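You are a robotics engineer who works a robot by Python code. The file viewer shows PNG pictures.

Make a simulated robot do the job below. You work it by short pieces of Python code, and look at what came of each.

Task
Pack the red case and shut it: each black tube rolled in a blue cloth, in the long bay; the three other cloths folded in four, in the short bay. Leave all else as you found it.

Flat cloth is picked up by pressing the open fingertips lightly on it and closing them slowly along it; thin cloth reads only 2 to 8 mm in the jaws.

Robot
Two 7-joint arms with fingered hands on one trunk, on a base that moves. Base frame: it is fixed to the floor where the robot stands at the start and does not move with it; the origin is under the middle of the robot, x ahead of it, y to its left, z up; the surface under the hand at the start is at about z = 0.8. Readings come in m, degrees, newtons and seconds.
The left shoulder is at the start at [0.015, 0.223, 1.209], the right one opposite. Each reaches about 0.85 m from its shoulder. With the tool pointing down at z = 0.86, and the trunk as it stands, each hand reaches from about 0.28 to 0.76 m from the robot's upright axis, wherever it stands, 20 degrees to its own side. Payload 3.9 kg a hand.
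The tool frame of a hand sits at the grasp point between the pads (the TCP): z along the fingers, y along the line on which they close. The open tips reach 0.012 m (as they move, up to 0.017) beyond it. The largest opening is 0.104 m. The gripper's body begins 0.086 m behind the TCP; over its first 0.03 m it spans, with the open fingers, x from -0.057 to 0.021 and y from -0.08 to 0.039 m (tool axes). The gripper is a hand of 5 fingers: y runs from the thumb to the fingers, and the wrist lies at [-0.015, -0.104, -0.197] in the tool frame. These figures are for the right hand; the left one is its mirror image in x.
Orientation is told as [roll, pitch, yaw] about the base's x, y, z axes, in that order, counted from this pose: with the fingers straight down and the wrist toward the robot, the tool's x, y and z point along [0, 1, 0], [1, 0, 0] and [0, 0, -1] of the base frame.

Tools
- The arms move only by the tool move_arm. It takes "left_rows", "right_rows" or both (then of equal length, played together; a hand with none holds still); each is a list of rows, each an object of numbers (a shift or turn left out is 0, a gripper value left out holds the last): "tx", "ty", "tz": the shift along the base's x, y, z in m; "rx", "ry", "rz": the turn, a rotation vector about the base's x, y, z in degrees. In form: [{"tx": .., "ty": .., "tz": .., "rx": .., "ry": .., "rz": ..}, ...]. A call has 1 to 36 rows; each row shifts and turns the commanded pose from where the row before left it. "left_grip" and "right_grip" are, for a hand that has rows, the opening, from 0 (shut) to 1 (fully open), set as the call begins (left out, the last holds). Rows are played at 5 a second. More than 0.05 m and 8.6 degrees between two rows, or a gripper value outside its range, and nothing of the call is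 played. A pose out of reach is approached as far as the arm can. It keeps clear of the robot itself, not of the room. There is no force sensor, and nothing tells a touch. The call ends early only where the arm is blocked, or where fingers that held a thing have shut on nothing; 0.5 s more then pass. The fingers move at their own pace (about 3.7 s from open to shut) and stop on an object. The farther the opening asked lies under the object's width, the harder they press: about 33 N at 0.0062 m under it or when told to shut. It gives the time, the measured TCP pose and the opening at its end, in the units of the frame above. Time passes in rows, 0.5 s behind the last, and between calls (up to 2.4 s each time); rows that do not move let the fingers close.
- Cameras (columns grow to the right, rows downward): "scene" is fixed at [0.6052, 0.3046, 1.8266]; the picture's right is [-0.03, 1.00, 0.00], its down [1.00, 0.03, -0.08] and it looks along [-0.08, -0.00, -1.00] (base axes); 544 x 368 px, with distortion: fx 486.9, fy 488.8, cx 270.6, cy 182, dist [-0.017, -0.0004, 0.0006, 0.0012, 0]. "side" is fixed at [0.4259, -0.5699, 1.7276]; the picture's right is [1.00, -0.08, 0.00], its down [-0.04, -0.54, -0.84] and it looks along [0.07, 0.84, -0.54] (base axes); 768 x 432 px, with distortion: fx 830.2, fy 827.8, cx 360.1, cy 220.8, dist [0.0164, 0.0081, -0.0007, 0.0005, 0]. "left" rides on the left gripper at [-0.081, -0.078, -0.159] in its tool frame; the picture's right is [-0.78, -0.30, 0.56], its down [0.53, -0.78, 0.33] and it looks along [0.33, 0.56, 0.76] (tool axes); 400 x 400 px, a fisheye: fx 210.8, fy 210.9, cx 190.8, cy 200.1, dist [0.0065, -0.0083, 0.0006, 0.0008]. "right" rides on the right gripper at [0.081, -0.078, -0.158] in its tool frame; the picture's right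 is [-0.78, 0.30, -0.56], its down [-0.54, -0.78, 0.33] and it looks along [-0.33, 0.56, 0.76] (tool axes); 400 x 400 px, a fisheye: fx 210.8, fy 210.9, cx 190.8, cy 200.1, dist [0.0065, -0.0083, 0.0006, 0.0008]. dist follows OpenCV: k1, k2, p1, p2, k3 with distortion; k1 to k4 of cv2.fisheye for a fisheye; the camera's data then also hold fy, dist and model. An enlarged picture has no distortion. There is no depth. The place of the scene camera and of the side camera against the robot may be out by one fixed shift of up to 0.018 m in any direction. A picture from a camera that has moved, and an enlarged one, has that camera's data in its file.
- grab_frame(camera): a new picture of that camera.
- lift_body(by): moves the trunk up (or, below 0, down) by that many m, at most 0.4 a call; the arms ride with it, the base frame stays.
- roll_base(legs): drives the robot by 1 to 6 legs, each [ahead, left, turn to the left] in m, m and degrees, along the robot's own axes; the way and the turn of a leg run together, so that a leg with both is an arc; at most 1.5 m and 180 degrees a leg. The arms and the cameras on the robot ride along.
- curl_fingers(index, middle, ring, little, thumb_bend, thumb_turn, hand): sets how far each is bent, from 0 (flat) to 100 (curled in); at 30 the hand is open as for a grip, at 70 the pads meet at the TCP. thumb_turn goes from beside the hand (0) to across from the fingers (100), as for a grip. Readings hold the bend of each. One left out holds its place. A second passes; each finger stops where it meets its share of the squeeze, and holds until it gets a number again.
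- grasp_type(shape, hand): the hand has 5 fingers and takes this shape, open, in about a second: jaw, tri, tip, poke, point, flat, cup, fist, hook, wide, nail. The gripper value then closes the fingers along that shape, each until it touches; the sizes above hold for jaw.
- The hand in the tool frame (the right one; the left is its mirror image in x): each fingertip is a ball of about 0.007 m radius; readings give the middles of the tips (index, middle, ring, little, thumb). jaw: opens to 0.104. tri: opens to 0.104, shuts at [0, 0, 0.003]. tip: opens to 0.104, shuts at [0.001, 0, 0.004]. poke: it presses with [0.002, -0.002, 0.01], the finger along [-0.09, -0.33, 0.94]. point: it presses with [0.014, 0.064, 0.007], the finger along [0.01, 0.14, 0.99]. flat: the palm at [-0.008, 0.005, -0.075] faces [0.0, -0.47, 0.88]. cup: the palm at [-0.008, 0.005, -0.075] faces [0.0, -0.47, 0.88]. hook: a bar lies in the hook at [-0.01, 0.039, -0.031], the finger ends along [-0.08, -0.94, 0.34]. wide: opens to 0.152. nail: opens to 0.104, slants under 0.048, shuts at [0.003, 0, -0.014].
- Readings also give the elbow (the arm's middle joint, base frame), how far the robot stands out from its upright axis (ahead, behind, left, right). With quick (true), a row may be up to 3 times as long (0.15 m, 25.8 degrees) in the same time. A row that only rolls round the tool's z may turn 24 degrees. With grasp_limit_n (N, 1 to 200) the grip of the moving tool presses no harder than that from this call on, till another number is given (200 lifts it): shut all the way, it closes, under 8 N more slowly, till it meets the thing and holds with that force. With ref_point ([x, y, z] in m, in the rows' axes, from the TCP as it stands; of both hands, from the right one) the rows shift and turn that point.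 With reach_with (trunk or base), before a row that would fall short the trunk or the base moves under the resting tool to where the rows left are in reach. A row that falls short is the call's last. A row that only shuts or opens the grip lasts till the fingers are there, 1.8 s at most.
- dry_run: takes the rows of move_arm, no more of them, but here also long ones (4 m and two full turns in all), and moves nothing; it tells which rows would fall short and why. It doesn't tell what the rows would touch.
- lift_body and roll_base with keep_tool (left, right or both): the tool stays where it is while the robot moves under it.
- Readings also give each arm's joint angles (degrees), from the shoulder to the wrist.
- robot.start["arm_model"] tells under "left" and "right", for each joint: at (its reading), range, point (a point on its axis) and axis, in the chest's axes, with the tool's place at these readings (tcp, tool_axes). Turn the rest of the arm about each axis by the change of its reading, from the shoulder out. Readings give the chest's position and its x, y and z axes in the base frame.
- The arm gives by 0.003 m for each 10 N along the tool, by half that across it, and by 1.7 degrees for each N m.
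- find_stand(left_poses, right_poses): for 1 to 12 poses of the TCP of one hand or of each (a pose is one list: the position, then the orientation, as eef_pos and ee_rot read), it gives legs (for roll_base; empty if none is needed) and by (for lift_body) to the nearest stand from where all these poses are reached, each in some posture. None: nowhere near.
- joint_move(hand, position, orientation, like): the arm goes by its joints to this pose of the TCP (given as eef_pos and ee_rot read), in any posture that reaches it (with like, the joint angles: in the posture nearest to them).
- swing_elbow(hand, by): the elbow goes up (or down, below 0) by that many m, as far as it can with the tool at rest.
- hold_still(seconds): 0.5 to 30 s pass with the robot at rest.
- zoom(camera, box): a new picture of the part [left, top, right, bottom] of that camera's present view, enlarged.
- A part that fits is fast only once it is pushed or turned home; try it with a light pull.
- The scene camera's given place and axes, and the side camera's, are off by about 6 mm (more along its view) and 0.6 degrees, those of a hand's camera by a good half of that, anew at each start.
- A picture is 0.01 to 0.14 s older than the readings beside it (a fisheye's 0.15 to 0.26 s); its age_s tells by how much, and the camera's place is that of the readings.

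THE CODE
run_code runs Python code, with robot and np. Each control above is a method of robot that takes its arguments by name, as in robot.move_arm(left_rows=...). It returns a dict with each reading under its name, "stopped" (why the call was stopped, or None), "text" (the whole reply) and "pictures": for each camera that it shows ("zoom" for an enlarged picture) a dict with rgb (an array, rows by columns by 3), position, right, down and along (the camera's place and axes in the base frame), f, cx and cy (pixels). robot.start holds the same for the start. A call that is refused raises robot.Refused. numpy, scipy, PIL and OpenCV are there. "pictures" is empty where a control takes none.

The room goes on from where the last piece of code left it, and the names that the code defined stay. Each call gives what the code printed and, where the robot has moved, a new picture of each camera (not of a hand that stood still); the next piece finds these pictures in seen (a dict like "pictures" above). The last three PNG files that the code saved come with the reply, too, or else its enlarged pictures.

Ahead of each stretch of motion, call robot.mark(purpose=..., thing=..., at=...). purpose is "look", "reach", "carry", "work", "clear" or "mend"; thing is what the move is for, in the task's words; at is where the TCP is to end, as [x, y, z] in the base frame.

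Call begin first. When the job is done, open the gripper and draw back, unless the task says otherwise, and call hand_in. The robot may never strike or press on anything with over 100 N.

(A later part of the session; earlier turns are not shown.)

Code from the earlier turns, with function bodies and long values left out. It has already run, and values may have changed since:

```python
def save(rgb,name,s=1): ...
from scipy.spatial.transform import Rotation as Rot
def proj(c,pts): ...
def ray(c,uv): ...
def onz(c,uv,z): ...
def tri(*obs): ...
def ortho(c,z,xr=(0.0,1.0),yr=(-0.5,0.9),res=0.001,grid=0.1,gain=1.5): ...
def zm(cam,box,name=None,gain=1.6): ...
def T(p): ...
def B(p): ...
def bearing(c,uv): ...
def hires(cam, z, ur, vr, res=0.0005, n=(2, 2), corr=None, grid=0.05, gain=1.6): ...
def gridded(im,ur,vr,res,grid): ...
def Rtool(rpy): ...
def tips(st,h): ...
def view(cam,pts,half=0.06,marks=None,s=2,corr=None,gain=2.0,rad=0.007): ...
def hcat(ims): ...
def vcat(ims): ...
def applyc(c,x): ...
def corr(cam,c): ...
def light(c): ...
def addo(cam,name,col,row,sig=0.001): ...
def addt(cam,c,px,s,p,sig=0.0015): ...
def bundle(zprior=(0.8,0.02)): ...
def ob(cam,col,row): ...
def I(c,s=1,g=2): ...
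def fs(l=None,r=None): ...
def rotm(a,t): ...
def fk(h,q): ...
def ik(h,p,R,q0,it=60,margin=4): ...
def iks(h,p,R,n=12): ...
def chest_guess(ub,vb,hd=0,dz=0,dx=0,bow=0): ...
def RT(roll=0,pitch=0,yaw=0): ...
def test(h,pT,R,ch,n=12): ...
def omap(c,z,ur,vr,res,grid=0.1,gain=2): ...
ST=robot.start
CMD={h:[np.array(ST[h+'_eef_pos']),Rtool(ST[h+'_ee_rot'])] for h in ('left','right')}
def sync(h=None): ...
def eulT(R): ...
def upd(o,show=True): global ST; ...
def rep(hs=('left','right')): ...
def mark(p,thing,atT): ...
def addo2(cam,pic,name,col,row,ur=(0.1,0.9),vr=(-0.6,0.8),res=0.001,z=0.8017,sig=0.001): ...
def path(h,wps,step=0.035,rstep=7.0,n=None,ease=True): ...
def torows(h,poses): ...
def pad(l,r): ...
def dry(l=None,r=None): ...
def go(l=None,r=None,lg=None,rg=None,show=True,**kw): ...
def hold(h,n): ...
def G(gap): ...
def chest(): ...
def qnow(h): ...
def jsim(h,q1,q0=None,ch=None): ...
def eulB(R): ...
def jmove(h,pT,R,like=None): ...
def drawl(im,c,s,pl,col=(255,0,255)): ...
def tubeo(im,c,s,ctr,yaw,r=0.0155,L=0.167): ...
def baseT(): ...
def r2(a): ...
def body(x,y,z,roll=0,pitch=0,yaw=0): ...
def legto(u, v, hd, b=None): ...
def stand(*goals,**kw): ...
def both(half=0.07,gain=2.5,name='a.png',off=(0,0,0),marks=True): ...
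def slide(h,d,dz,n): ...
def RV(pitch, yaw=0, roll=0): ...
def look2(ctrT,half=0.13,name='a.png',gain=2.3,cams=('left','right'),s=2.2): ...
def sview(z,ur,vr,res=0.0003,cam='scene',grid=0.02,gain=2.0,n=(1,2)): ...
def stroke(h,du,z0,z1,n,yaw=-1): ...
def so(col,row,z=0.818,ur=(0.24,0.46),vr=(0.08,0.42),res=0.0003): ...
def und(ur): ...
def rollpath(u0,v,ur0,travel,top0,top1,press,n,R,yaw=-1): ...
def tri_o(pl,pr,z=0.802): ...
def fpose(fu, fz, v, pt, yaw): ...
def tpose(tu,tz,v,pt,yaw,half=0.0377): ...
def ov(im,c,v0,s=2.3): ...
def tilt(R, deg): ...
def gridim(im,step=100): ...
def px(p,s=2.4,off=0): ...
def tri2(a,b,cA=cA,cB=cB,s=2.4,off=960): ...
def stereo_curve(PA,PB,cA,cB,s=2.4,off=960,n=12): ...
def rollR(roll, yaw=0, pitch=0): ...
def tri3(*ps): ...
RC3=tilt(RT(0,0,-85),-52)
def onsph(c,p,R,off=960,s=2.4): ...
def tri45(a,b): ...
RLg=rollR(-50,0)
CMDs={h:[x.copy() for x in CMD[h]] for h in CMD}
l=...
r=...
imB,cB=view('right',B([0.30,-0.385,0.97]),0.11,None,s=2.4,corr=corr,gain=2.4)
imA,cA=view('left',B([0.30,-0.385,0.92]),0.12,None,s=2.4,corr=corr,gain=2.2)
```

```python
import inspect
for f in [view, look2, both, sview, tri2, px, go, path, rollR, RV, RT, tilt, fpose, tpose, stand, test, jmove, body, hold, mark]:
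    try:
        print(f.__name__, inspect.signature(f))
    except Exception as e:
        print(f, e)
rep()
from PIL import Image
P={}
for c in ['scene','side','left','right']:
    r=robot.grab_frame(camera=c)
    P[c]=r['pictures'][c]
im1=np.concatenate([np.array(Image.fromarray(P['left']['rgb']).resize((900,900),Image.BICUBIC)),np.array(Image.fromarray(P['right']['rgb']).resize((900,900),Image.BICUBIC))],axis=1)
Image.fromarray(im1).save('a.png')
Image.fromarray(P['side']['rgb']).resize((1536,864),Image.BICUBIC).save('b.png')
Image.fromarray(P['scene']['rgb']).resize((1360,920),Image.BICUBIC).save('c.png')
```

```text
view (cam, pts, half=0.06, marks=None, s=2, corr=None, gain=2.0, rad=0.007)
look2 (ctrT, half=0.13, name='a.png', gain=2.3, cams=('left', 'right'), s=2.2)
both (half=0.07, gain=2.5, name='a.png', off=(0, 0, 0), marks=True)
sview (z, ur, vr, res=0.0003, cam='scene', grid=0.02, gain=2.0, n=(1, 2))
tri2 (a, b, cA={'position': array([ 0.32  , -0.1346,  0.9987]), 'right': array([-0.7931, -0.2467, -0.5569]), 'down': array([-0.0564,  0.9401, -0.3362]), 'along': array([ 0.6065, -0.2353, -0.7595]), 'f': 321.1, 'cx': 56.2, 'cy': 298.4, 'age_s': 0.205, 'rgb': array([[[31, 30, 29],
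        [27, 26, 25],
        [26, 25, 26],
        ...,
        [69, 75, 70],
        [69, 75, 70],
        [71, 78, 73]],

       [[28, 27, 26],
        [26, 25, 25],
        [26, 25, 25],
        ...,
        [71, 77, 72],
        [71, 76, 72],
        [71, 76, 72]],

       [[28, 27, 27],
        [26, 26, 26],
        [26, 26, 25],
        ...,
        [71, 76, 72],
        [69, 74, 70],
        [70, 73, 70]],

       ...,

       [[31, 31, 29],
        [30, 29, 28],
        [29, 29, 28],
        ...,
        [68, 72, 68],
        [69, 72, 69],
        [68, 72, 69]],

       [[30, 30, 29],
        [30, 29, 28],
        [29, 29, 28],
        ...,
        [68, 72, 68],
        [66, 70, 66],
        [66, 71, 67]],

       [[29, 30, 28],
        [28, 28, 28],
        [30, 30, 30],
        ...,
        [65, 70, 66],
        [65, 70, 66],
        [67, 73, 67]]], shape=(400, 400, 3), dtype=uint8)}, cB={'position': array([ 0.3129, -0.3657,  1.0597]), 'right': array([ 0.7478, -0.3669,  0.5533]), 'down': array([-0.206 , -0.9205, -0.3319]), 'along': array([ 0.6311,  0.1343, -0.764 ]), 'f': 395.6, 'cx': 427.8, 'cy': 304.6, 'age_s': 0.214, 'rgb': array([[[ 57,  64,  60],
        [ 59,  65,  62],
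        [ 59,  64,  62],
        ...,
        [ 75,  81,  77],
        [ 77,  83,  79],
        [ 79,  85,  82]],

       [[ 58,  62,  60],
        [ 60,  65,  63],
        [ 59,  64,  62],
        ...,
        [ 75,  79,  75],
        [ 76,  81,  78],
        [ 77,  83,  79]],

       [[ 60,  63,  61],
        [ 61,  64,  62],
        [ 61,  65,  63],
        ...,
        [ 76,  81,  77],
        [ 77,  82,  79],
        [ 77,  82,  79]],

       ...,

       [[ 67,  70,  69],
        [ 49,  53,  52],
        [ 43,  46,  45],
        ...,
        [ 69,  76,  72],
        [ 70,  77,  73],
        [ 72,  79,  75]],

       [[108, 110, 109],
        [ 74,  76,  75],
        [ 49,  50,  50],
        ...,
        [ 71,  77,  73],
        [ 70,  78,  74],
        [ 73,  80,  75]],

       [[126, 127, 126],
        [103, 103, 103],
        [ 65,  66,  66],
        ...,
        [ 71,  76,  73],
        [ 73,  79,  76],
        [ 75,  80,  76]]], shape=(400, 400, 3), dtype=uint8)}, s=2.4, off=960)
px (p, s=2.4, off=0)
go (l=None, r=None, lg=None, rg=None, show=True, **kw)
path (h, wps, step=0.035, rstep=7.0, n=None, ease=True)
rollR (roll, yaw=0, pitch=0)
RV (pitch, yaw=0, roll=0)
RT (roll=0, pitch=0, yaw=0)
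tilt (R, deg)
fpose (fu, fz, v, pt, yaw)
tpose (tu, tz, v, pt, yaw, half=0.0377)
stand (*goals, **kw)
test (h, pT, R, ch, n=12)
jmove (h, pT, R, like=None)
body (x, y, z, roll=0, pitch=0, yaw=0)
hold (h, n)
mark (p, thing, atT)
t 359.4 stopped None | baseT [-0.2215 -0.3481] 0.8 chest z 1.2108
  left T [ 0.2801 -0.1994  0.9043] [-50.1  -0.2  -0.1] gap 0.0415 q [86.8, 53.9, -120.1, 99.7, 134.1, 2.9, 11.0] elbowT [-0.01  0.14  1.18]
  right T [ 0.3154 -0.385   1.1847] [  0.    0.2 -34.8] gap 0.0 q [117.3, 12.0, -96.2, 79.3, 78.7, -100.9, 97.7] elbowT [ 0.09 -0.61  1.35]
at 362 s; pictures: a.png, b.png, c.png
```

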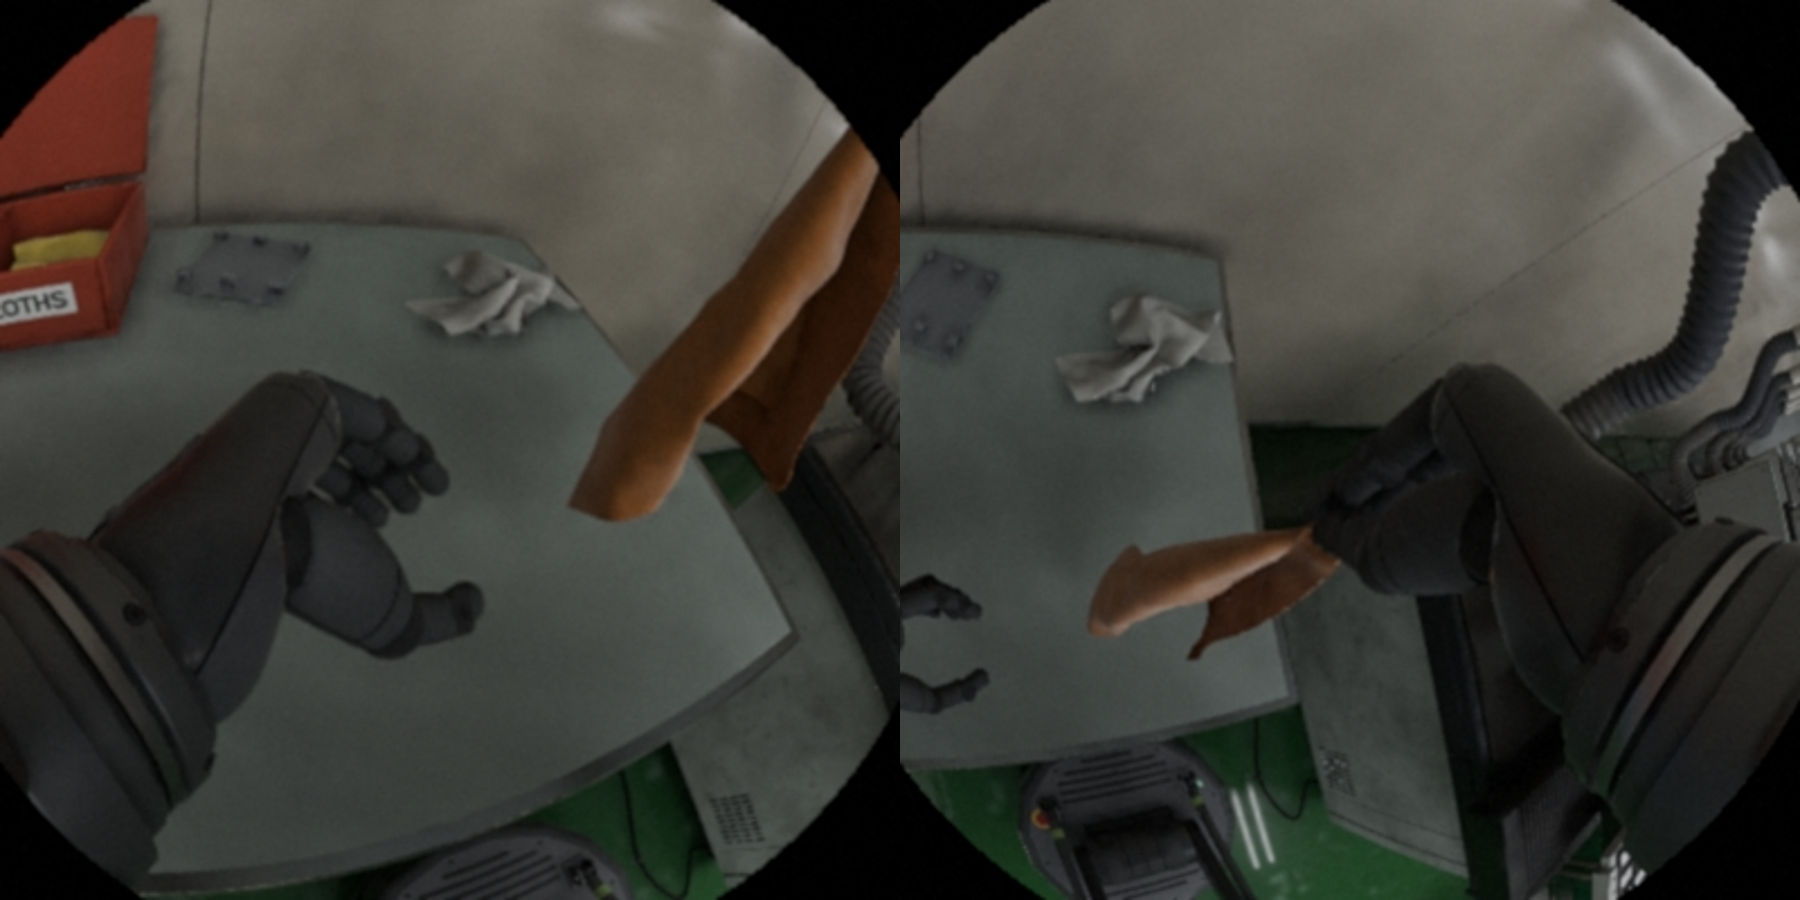

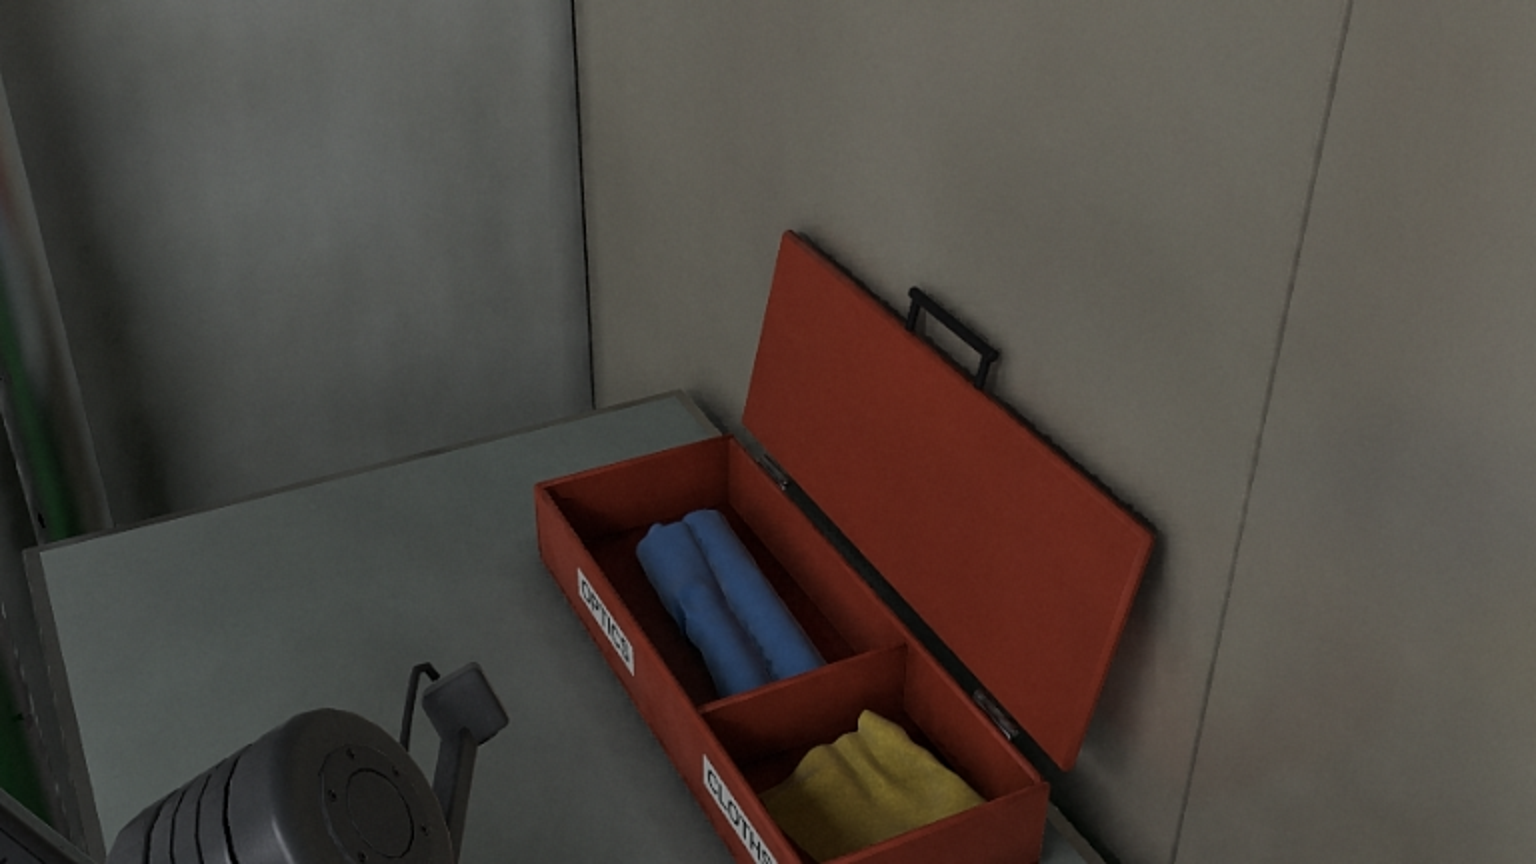

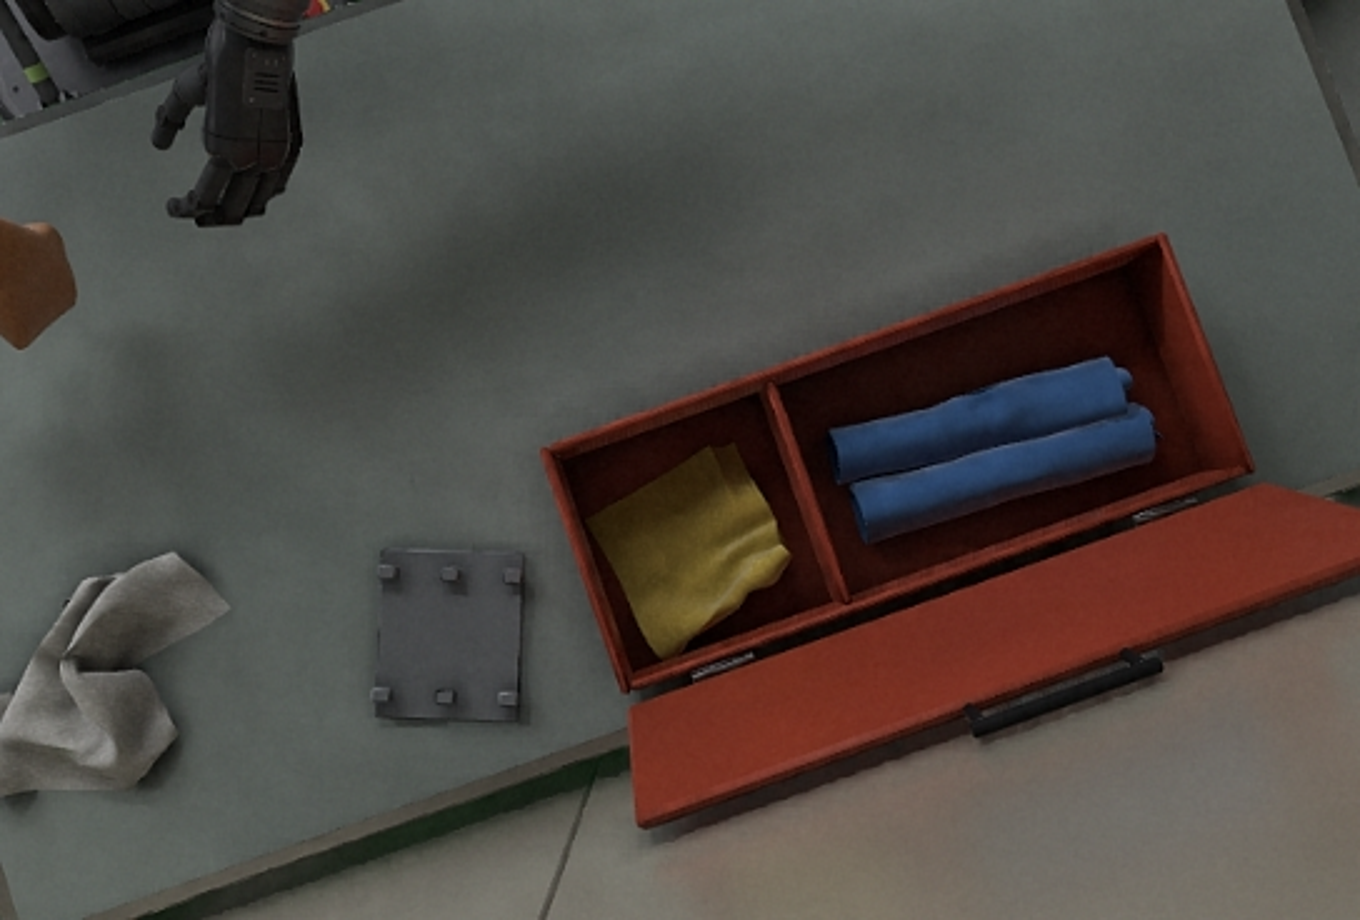

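```python
imA,cA=view('left',B([0.31,-0.39,0.93]),half=0.13,marks=None,s=2.4,corr=corr,gain=2.4)
imB,cB=view('right',B([0.31,-0.39,0.95]),half=0.11,marks=None,s=2.4,corr=corr,gain=2.4)
hcat([imA,imB]).save('a.png') if hasattr(hcat([imA,imB]),'save') else None
print(type(imA), getattr(imA,'size',None))
print(np.round(T(cA['position']),3),np.round(T(cB['position']),3))
```

```text
<class 'PIL.Image.Image'> (960, 960)
[ 0.201 -0.127  1.071] [ 0.297 -0.27   1.345]
at 362 s; pictures: a.png
```

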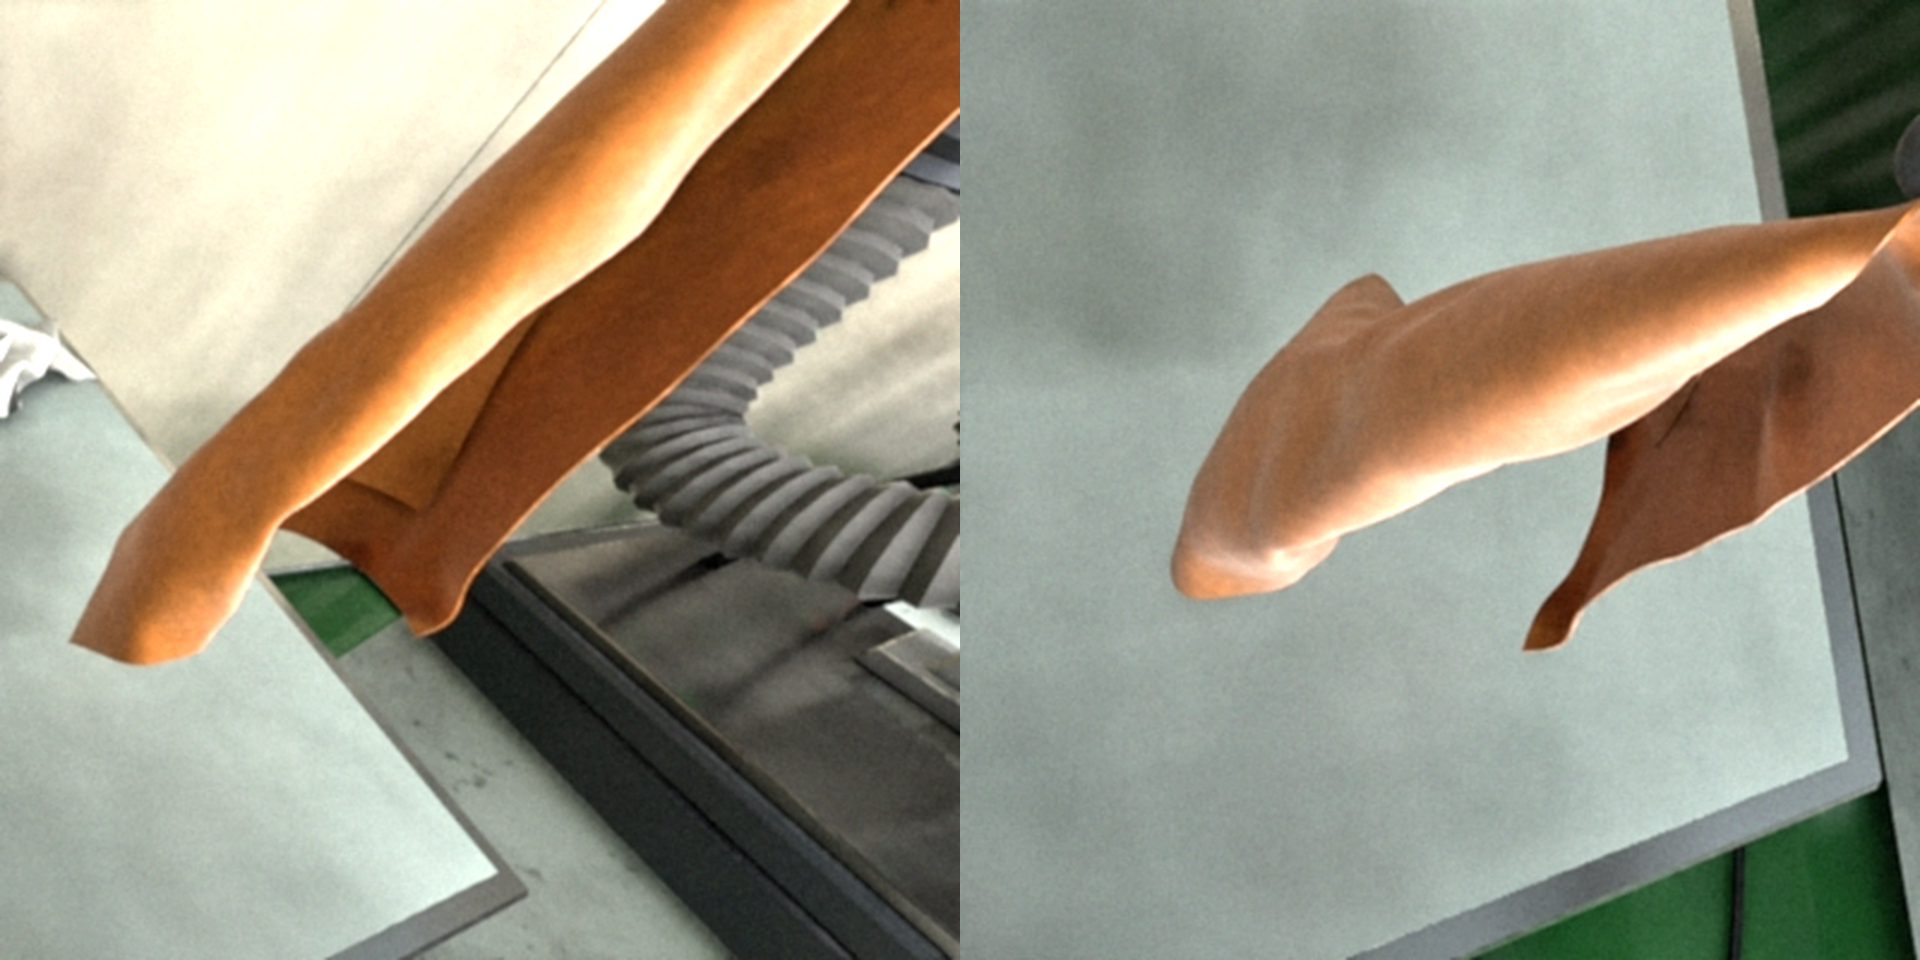

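```python
print('C3',tri2((418,633),(1523,650),cA,cB))
print('C3b',tri2((455,620),(1566,643),cA,cB))
print('C2',tri2((415,510),(1657,447),cA,cB))
print('C4',tri2((70,643),(1375,274),cA,cB))
print('edge kink',tri2((610,440),(1755,522),cA,cB))
print('E1 kink',tri2((640,235),(1825,303),cA,cB))
print('E1 pt',tri2((545,312),(1700,377),cA,cB))
print('low',tri2((285,525),(1608,437),cA,cB))
print('bot',tri2((150,664),(1200,597),cA,cB))
print(tips(ST,'left'),tips(ST,'right'))
```

```text
C3 (array([ 0.2467, -0.3839,  0.9392]), [0.0006, 0.0006])
C3b (array([ 0.246 , -0.3931,  0.947 ]), [0.0003, 0.0003])
C2 (array([ 0.2915, -0.4219,  0.9537]), [0.0018, 0.0018])
C4 (array([ 0.3701, -0.4001,  0.7438]), [0.0067, 0.0067])
edge kink (array([ 0.2705, -0.4232,  1.0074]), [0.0025, 0.0025])
E1 kink (array([ 0.3167, -0.4286,  1.0525]), [0.0015, 0.0015])
E1 pt (array([ 0.3075, -0.4043,  1.0295]), [0.0031, 0.0031])
low (array([ 0.3076, -0.4137,  0.9194]), [0.0143, 0.0143])
bot (array([ 0.2768, -0.3151,  0.8866]), [0.0006, 0.0006])
[[ 0.3599 -0.083   0.9063]
 [ 0.3566 -0.0732  0.8929]
 [ 0.3527 -0.0597  0.8834]
 [ 0.3471 -0.042   0.88  ]
 [ 0.3074 -0.0987  0.9021]] [[ 0.4404 -0.2419  1.1797]
 [ 0.429  -0.2583  1.1812]
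 [ 0.4245 -0.2744  1.1855]
 [ 0.4237 -0.2887  1.1967]
 [ 0.4329 -0.2476  1.184 ]]
at 362 s; pictures: none, as the robot has not moved
```

```python
C3=np.array([0.2467,-0.3839,0.9392])
imA,cA=view('left',B(C3+[0.02,-0.015,0.01]),half=0.06,marks=None,s=2.4,corr=corr,gain=3.0)
imB,cB=view('right',B(C3+[0.02,-0.015,0.01]),half=0.06,marks=None,s=2.4,corr=corr,gain=3.0)
hcat([imA,imB]).save('a.png')
for yaw in (20,35,50,65):
    for roll in (-55,-70,-85):
        print(yaw,roll,test('left',C3+[0.01,-0.01,0],rollR(roll,yaw),chest()))
```

```text
20 -55 [([27, 17, -49, 113, 2, -59, 99], [-0.06, -0.04, 0.93]), ([5, -19, -15, 113, 2, -61, 46], [-0.17, -0.23, 0.9]), ([42, 26, -67, 113, 2, -58, 120], [-0.01, 0.01, 0.99]), ([68, 30, -96, 113, 1, -58, 149], [0.06, 0.03, 1.09])]
20 -70 [([14, 13, -38, 110, 2, -39, 95], [-0.12, -0.06, 0.9]), ([5, -2, -24, 110, 12, -41, 66], [-0.17, -0.14, 0.89]), ([3, -6, -20, 110, 15, -42, 58], [-0.18, -0.17, 0.89]), ([0, -19, -11, 110, 20, -47, 39], [-0.2, -0.23, 0.9]), ([0, -19, -10, 110, -160, 47, -141], [-0.2, -0.23, 0.9]), ([0, -19, -10, 110, -160, 47, -141], [-0.2, -0.23, 0.9]), ([25, 23, -54, 110, -8, -40, 120], [-0.07, -0.0, 0.94]), ([0, -19, -10, 110, 20, -47, 39], [-0.2, -0.23, 0.9]), ([0, -19, -10, 110, -160, 47, -141], [-0.2, -0.23, 0.9]), ([23, 22, -51, 110, -6, -39, 116], [-0.08, -0.01, 0.93])]
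20 -85 [([6, 6, -30, 104, 16, -18, 79], [-0.17, -0.1, 0.89]), ([0, -5, -19, 104, -143, 25, -134], [-0.19, -0.16, 0.88]), ([-3, -19, -7, 104, -133, 35, -157], [-0.21, -0.23, 0.9]), ([-3, -18, -8, 104, 46, -35, 24], [-0.21, -0.23, 0.9]), ([-1, -9, -15, 104, 41, -27, 38], [-0.2, -0.18, 0.89]), ([80, 21, -131, 104, -41, -66, -141], [0.09, -0.01, 1.14]), ([24, 26, -58, 104, 141, 26, -21], [-0.08, 0.01, 0.94]), ([56, 31, -99, 104, -47, -48, -163], [0.02, 0.03, 1.04]), ([12, 15, -40, 104, -12, -18, 117], [-0.14, -0.05, 0.9]), ([30, 28, -65, 104, 137, 29, -12], [-0.06, 0.02, 0.95])]
35 -55 [([28, 13, -56, 113, -15, -73, 116], [-0.05, -0.06, 0.93]), ([2, -18, -26, 113, 157, 58, -108], [-0.18, -0.23, 0.9]), ([2, -18, -25, 113, 157, 58, -109], [-0.18, -0.23, 0.9]), ([22, 8, -49, 113, -18, -70, 108], [-0.08, -0.09, 0.91]), ([2, -19, -25, 113, -23, -58, 70], [-0.19, -0.24, 0.9]), ([17, 4, -44, 113, -19, -68, 101], [-0.1, -0.11, 0.9]), ([19, 6, -46, 113, -19, -69, 104], [-0.1, -0.1, 0.9]), ([11, -3, -37, 113, 159, 65, -89], [-0.14, -0.15, 0.89]), ([47, 21, -77, 113, -8, -77, 138], [0.02, -0.02, 1.0])]
35 -70 [([11, 6, -42, 111, -26, -48, 114], [-0.14, -0.1, 0.89]), ([-4, -18, -21, 111, -13, -37, 71], [-0.22, -0.23, 0.9]), ([56, 25, -94, 111, -22, -71, 168], [0.04, 0.0, 1.03]), ([-4, -18, -21, 111, -13, -37, 71], [-0.22, -0.23, 0.9]), ([-5, -19, -20, 111, -13, -37, 69], [-0.22, -0.24, 0.9]), ([80, 18, -122, 111, -13, -79, -167], [0.1, -0.04, 1.14]), ([7, 2, -38, 111, -25, -46, 107], [-0.16, -0.12, 0.89])]
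35 -85 [([-4, -9, -25, 105, -20, -18, 97], [-0.22, -0.18, 0.89]), ([6, 7, -41, 105, -45, -30, 139], [-0.17, -0.1, 0.89]), ([-8, -19, -17, 105, 9, -17, 57], [-0.24, -0.24, 0.9]), ([57, 24, -104, 105, -40, -71, -168], [0.04, -0.0, 1.03]), ([-5, -11, -23, 105, -15, -17, 89], [-0.22, -0.19, 0.89]), ([17, 17, -55, 105, -49, -41, 157], [-0.11, -0.04, 0.91]), ([57, 24, -104, 105, -40, -71, -168], [0.04, -0.0, 1.03]), ([18, 18, -57, 105, -49, -43, 159], [-0.11, -0.04, 0.91]), ([-5, -10, -24, 105, -16, -18, 91], [-0.22, -0.19, 0.89])]
50 -55 [([32, 7, -64, 109, -25, -89, 130], [-0.03, -0.1, 0.94]), ([25, 3, -57, 109, 149, 85, -58], [-0.07, -0.12, 0.92]), ([3, -19, -34, 109, -46, -64, 95], [-0.18, -0.24, 0.91]), ([61, 13, -93, 109, -3, -97, 160], [0.07, -0.06, 1.05]), ([23, 2, -55, 109, -32, -84, 120], [-0.08, -0.13, 0.91]), ([68, 13, -100, 109, 2, -97, 168], [0.09, -0.07, 1.08]), ([35, 9, -66, 109, -24, -90, 133], [-0.02, -0.09, 0.94]), ([90, 4, -122, 109, 20, -92, -168], [0.12, -0.11, 1.19]), ([68, 13, -100, 109, 3, -97, 168], [0.09, -0.07, 1.08])]
50 -70 [([14, 3, -52, 108, -45, -65, 133], [-0.12, -0.12, 0.89]), ([-5, -19, -30, 108, -51, -41, 107], [-0.22, -0.24, 0.9]), ([75, 10, -116, 108, -6, -97, -168], [0.1, -0.08, 1.11]), ([75, 10, -116, 108, -6, -97, -168], [0.1, -0.08, 1.11]), ([99, -10, -143, 108, 20, -92, -134], [0.11, -0.19, 1.24]), ([25, 10, -63, 108, 140, 74, -37], [-0.07, -0.08, 0.92]), ([13, 2, -50, 108, -46, -64, 131], [-0.13, -0.13, 0.89]), ([-5, -19, -30, 108, -51, -41, 107], [-0.22, -0.24, 0.9]), ([5, -5, -42, 108, 131, 56, -57], [-0.17, -0.16, 0.89]), ([-5, -19, -30, 108, -51, -41, 107], [-0.22, -0.24, 0.9])]
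50 -85 [([-9, -19, -27, 102, -72, -22, 136], [-0.24, -0.24, 0.91]), ([-9, -19, -27, 102, -72, -22, 136], [-0.24, -0.24, 0.91]), ([-9, -19, -27, 102, -72, -22, 136], [-0.24, -0.24, 0.91]), ([88, -7, -143, 102, 3, -103, -130], [0.11, -0.17, 1.18]), ([4, -1, -44, 102, 113, 45, -28], [-0.18, -0.14, 0.88]), ([-9, -19, -27, 102, -72, -22, 136], [-0.24, -0.24, 0.91]), ([28, 14, -72, 102, 126, 71, -11], [-0.06, -0.06, 0.93]), ([-6, -14, -31, 102, 109, 28, -39], [-0.23, -0.21, 0.9])]
65 -55 [([37, 0, -69, 101, -30, -104, 141], [-0.01, -0.14, 0.95]), ([9, -19, -42, 101, -59, -78, 115], [-0.15, -0.24, 0.91]), ([9, -19, -42, 101, 121, 78, -65], [-0.15, -0.24, 0.91]), ([10, -18, -43, 101, 122, 80, -64], [-0.15, -0.24, 0.91]), ([9, -19, -42, 101, -59, -78, 115], [-0.15, -0.24, 0.91]), ([56, 4, -88, 101, -7, -111, 162], [0.06, -0.11, 1.02]), ([82, -1, -114, 101, -155, 106, 12], [0.11, -0.14, 1.15]), ([42, 2, -74, 101, -24, -107, 146], [0.01, -0.13, 0.97])]
65 -70 [([22, -1, -62, 100, -53, -86, 146], [-0.09, -0.15, 0.91]), ([44, 6, -85, 100, -32, -103, 164], [0.01, -0.11, 0.97]), ([69, 2, -110, 100, -2, -111, -168], [0.09, -0.12, 1.08]), ([24, 0, -64, 100, 129, 88, -32], [-0.07, -0.14, 0.91]), ([0, -19, -39, 100, 108, 59, -49], [-0.2, -0.24, 0.9]), ([0, -19, -39, 100, -72, -59, 131], [-0.2, -0.24, 0.9]), ([0, -19, -39, 100, 108, 59, -49], [-0.2, -0.24, 0.9]), ([69, 2, -111, 100, -1, -111, -168], [0.09, -0.12, 1.08]), ([7, -12, -47, 100, -66, -69, 136], [-0.16, -0.2, 0.9]), ([48, 6, -88, 100, -28, -105, 168], [0.03, -0.11, 0.99]), ([69, 2, -111, 100, -1, -111, -168], [0.09, -0.12, 1.08])]
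65 -85 [([1, -13, -42, 94, -85, -54, 158], [-0.19, -0.21, 0.89]), ([11, -4, -54, 94, -75, -68, 161], [-0.14, -0.16, 0.89]), ([88, -18, -143, 94, 25, -109, -124], [0.1, -0.23, 1.18]), ([88, -18, -143, 94, -155, 109, 56], [0.1, -0.23, 1.18]), ([-4, -19, -36, 94, -92, -46, 158], [-0.22, -0.24, 0.9]), ([-4, -19, -36, 94, -92, -46, 158], [-0.22, -0.24, 0.9]), ([-4, -19, -36, 94, -92, -46, 158], [-0.22, -0.24, 0.9]), ([88, -18, -143, 94, -155, 109, 56], [0.1, -0.23, 1.18]), ([17, 0, -61, 94, 111, 76, -16], [-0.11, -0.14, 0.9]), ([-4, -19, -36, 94, -92, -46, 158], [-0.22, -0.24, 0.9])]
at 362 s; pictures: a.png
```

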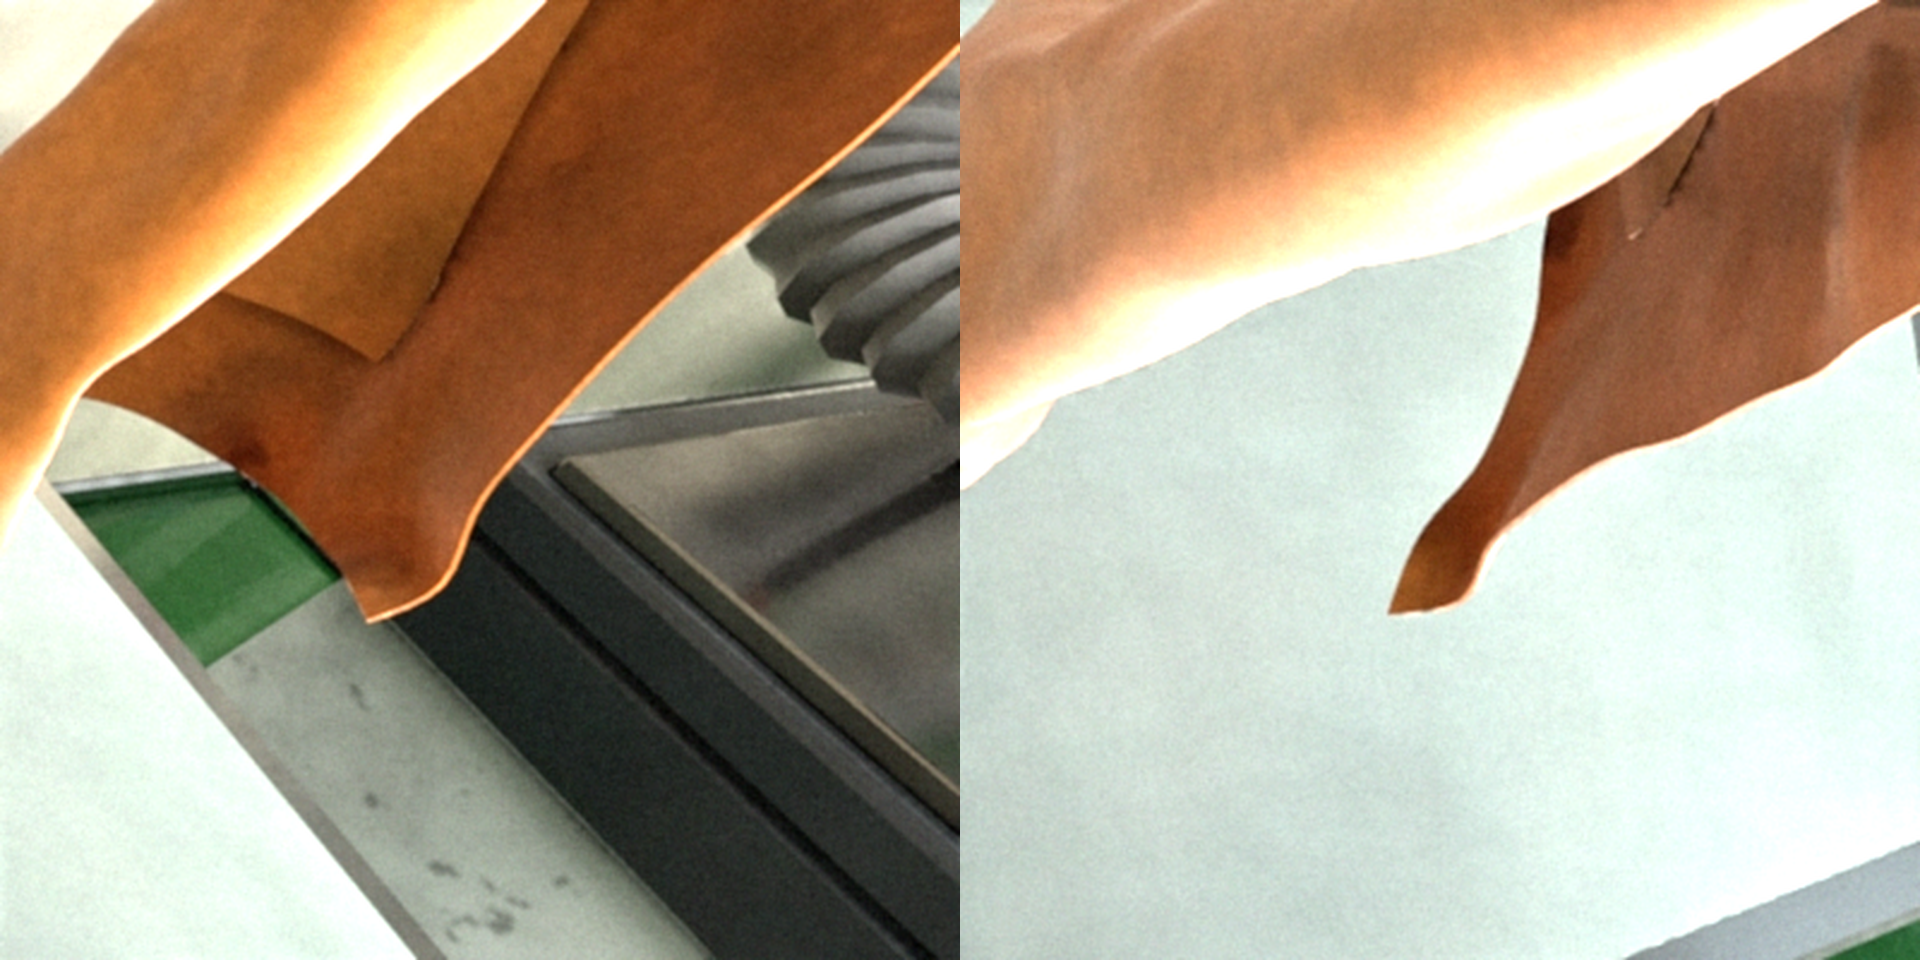

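```python
upA=[(368,621),(410,606),(445,580),(465,535),(490,490),(550,428),(625,335),(740,235),(860,135),(955,48)]
upB=[(1390,613),(1430,610),(1467,597),(1483,555),(1505,527),(1560,487),(1620,455),(1690,436),(1815,373),(1915,308)]
loA=[(368,621),(345,575),(300,515),(250,475),(190,432),(130,405),(82,398)]
loB=[(1390,613),(1405,570),(1428,525),(1475,470),(1510,395),(1535,320),(1548,218)]
print(stereo_curve(upA,upB,cA,cB,n=12))
print(stereo_curve(loA,loB,cA,cB,n=12))
print(tri2((368,621),(1390,613),cA,cB),tri2((378,360),(1632,238),cA,cB))
```

```text
[[ 0.2504 -0.405   0.9263  0.    ]
 [ 0.2461 -0.386   0.9483  0.    ]
 [ 0.2587 -0.4234  0.9435  0.    ]
 [ 0.2583 -0.4006  0.9651  0.    ]
 [ 0.2602 -0.3976  0.9774  0.0004]
 [ 0.2614 -0.3912  0.9899  0.0016]
 [ 0.2625 -0.3884  1.      0.0012]
 [ 0.263  -0.3846  1.0095  0.0006]
 [ 0.2631 -0.3806  1.0182  0.    ]
 [ 0.262  -0.3729  1.027   0.    ]
 [ 0.2621 -0.3697  1.0343  0.    ]
 [ 0.2625 -0.3671  1.0409  0.    ]]
[[ 0.2471 -0.3859  0.9363  0.    ]
 [ 0.2533 -0.39    0.9359  0.    ]
 [ 0.2614 -0.4013  0.9315  0.0002]
 [ 0.2691 -0.4077  0.9291  0.0002]
 [ 0.2767 -0.4128  0.9268  0.0002]
 [ 0.2844 -0.417   0.9237  0.    ]
 [ 0.292  -0.4199  0.9211  0.0002]
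 [ 0.297  -0.4203  0.9202  0.0042]
 [ 0.3    -0.4187  0.9204  0.011 ]
 [ 0.3029 -0.4172  0.9196  0.0176]
 [ 0.3057 -0.4159  0.918   0.0242]
 [ 0.3082 -0.415   0.915   0.0304]]
(array([ 0.2462, -0.3846,  0.9372]), [0.0006, 0.0006]) (array([ 0.2906, -0.4211,  0.9548]), [0.0009, 0.0009])
at 362 s; pictures: none, as the robot has not moved
```

```python
sync()
Rg=rollR(-62,42)
print(np.round(Rg,3))
def axT(R): 
    return np.array([T(R[:,i]) for i in range(3)])
print(np.round(axT(Rg),2))
zT=axT(Rg)[2]; yT=axT(Rg)[1]
Pg=np.array([0.2563,-0.397,0.943])
pre=Pg-0.04*zT
print(pre)
l=path('left',[((0.225,-0.27,0.955),rollR(-56,20)),(pre,Rg)],step=0.025,rstep=6)
print(len(l)); print(dry(l,None))
# near side of the scroll
imB2,cB2=view('right',B([0.31,-0.39,0.95]),half=0.11,marks=None,s=2.4,corr=corr,gain=2.4)
for p in [(1700,377),(1608,437),(1505,465),(1400,512),(1335,540)]:
    print(p,[np.round(T(onz(cB2,px(p,2.4,960),z)),3) for z in (0.92,0.96,1.0)])
```

```text
[[-0.418  0.456  0.786]
 [ 0.214  0.89  -0.402]
 [-0.883 -0.    -0.469]]
[[-0.31  0.35 -0.88]
 [ 0.74  0.67 -0.  ]
 [ 0.59 -0.66 -0.47]]
[ 0.2327 -0.3708  0.9618]
10
DRY 10 rows: left hand would fall short: row 6, 7, 8, 9, 10 (row 6: joint 3, 5 at its end (1 is at the shoulder); short by 0.015 m and 4.0 degrees; another posture of the arm reaches the last pose; with reach_with the robot looks for a place from which the rows are in reach)
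False
(1700, 377) [array([[ 0.307, -0.453,  0.92 ]]), array([[ 0.306, -0.436,  0.96 ]]), array([[ 0.305, -0.418,  1.   ]])]
(1608, 437) [array([[ 0.295, -0.421,  0.92 ]]), array([[ 0.295, -0.407,  0.96 ]]), array([[ 0.296, -0.392,  1.   ]])]
(1505, 465) [array([[ 0.294, -0.39 ,  0.92 ]]), array([[ 0.294, -0.379,  0.96 ]]), array([[ 0.294, -0.367,  1.   ]])]
(1400, 512) [array([[ 0.287, -0.361,  0.92 ]]), array([[ 0.288, -0.352,  0.96 ]]), array([[ 0.289, -0.344,  1.   ]])]
(1335, 540) [array([[ 0.284, -0.344,  0.92 ]]), array([[ 0.285, -0.337,  0.96 ]]), array([[ 0.286, -0.33 ,  1.   ]])]
at 362 s; pictures: scene, side, 1226_zoom.png
```

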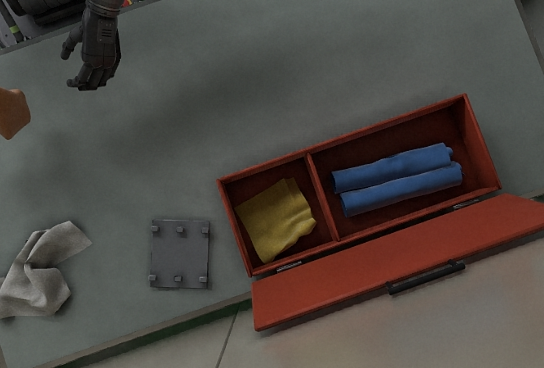

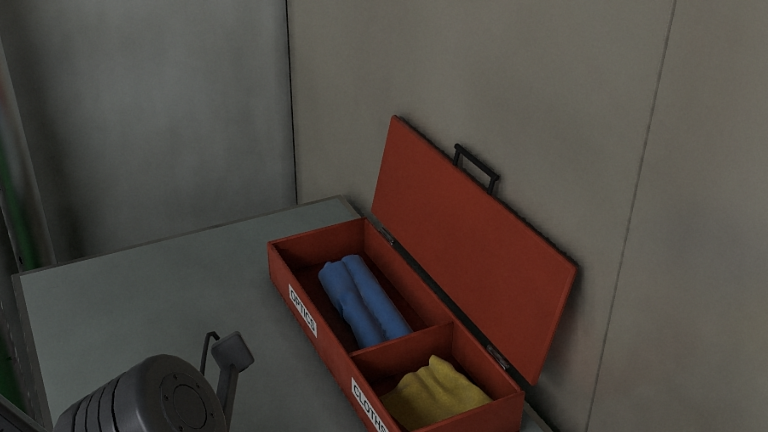

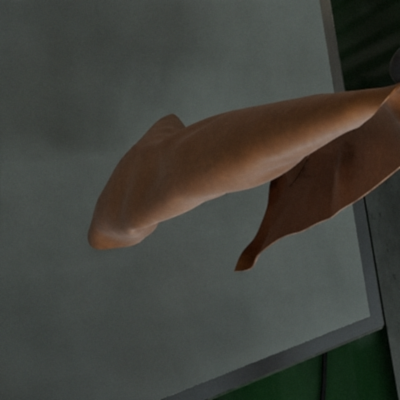

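```python
for dv in (0,0.10):
  for yaw,roll in ((20,-62),(30,-62),(30,-75),(38,-70),(20,-75)):
    Rg=rollR(roll,yaw); zT=axT(Rg)[2]
    P=Pg+[0,dv,0]
    pre=P-0.04*zT
    l=path('left',[(pre,Rg),(P,Rg)],step=0.025,rstep=6)
    print(dv,yaw,roll,end=' '); dry(l,None)
print(robot.start['arm_model']['left']['joints'] if 'joints' in robot.start['arm_model']['left'] else [ (k,v) for k,v in robot.start['arm_model']['left'].items()])
```

```text
0 20 -62 DRY 11 rows: left hand would fall short: row 8, 9, 10, 11 (row 8: joint 3, 5 at its end (1 is at the shoulder); short by 0.01 m and 2.0 degrees; another posture of the arm reaches the last pose; with reach_with the robot looks for a place from which the rows are in reach)
0 30 -62 DRY 11 rows: left hand would fall short: row 6, 7, 8, 9, 10 (row 6: joint 3, 5 at its end (1 is at the shoulder); short by 0.011 m and 2.0 degrees; another posture of the arm reaches the last pose; with reach_with the robot looks for a place from which the rows are in reach)
0 30 -75 DRY 10 rows: every row is in reach
0 38 -70 DRY 11 rows: left hand would fall short: row 6 (row 6: joint 5 at its end (1 is at the shoulder); short by 0.004 m and 1.0 degrees; another posture of the arm reaches the last pose; with reach_with the robot looks for a place from which the rows are in reach)
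0 20 -75 DRY 10 rows: every row is in reach
0.1 20 -62 DRY 7 rows: every row is in reach
0.1 30 -62 DRY 9 rows: left hand would fall short: row 7, 8, 9 (row 7: joint 3, 5 at its end (1 is at the shoulder); short by 0.006 m and 2.0 degrees; another posture of the arm reaches the last pose; with reach_with the robot looks for a place from which the rows are in reach)
0.1 30 -75 DRY 10 rows: every row is in reach
0.1 38 -70 DRY 11 rows: every row is in reach
0.1 20 -75 DRY 8 rows: every row is in reach
[('at', [24.27, 83.02, 13.33, 116.0, 83.64, -92.52, 24.23]), ('range', [[-66.0, 170.0], [-23.0, 147.0], [-147.0, 147.0], [2.0, 144.0], [-164.0, 164.0], [-115.0, 115.0], [-172.0, 172.0]]), ('point', [[0.0394, 0.1509, 0.0009], [0.0394, 0.2204, 0.0011], [0.0443, 0.318, -0.0096], [0.0716, 0.5462, -0.0223], [0.1463, 0.5245, 0.0387], [0.2882, 0.4399, 0.161], [0.3221, 0.4401, 0.1177]]), ('axis', [[0.0, -1.0, -0.0022], [0.9114, -0.0008, 0.4116], [-0.05, -0.9928, 0.1086], [0.6077, -0.1165, -0.7856], [-0.6905, 0.4113, -0.5951], [-0.3227, -0.9114, -0.2554], [-0.6165, -0.0024, 0.7874]]), ('slides', [False, False, False, False, False, False, False]), ('tcp', [0.3963, 0.4255, -0.0343]), ('tool_axes', [[-0.0005, 1.0, 0.0026], [0.9998, 0.0005, 0.0185], [0.0185, 0.0026, -0.9998]])]
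at 362 s; pictures: scene, side
```

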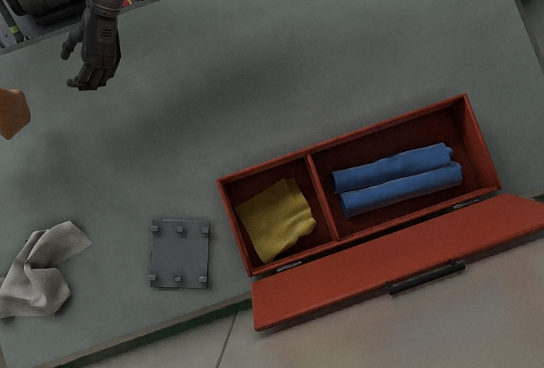

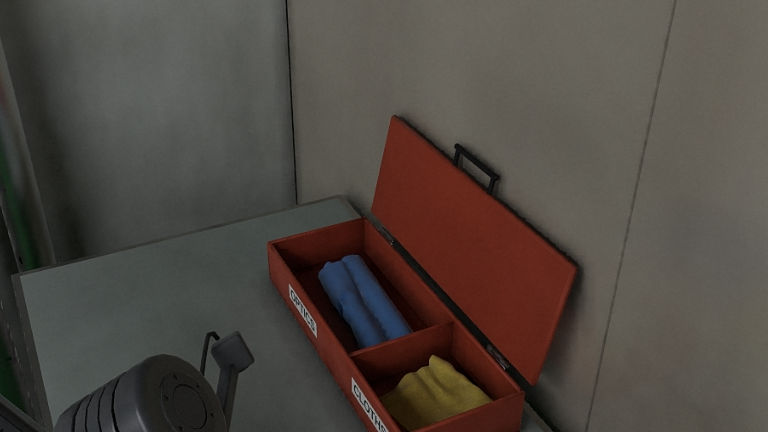

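```python
Rg=rollR(-75,30); zT=axT(Rg)[2]; yT=axT(Rg)[1]
pre=Pg-0.04*zT
l=path('left',[((0.236,-0.28,0.94),rollR(-66,14)),(pre,Rg)],step=0.025,rstep=6)
if dry(l,None):
    mark('reach','orange cloth corner',Pg)
    go(l,None,lg=G(0.034))
    imA,cA=view('left',B(C3+[0.0,0,0.0]),half=0.07,marks=None,s=2.4,corr=corr,gain=2.6)
    imB,cB=view('right',B(C3+[0.0,0,0.0]),half=0.07,marks=None,s=2.4,corr=corr,gain=2.6)
    hcat([imA,imB]).save('a.png')
    print([np.round(T(p),4) for p in tips(ST,'left')])
```

```text
DRY 9 rows: every row is in reach
   left errT [-0.0003 -0.0006  0.0009] ang 0.5
t 364.0 stopped None | baseT [-0.2215 -0.3481] 0.8 chest z 1.2108
  left T [ 0.2367 -0.3641  0.9543] [-74.7   0.4  30.2] gap 0.033 q [72.7, 29.9, -115.0, 117.7, 154.6, 71.5, 9.0] elbowT [0.06 0.03 1.11]
[array([ 0.2596, -0.3562,  0.959 ]), array([ 0.2579, -0.3524,  0.9424]), array([ 0.254 , -0.3453,  0.9279]), array([ 0.2468, -0.3311,  0.9171]), array([ 0.2166, -0.3795,  0.9535])]
at 364 s; pictures: scene, left, side, a.png
```

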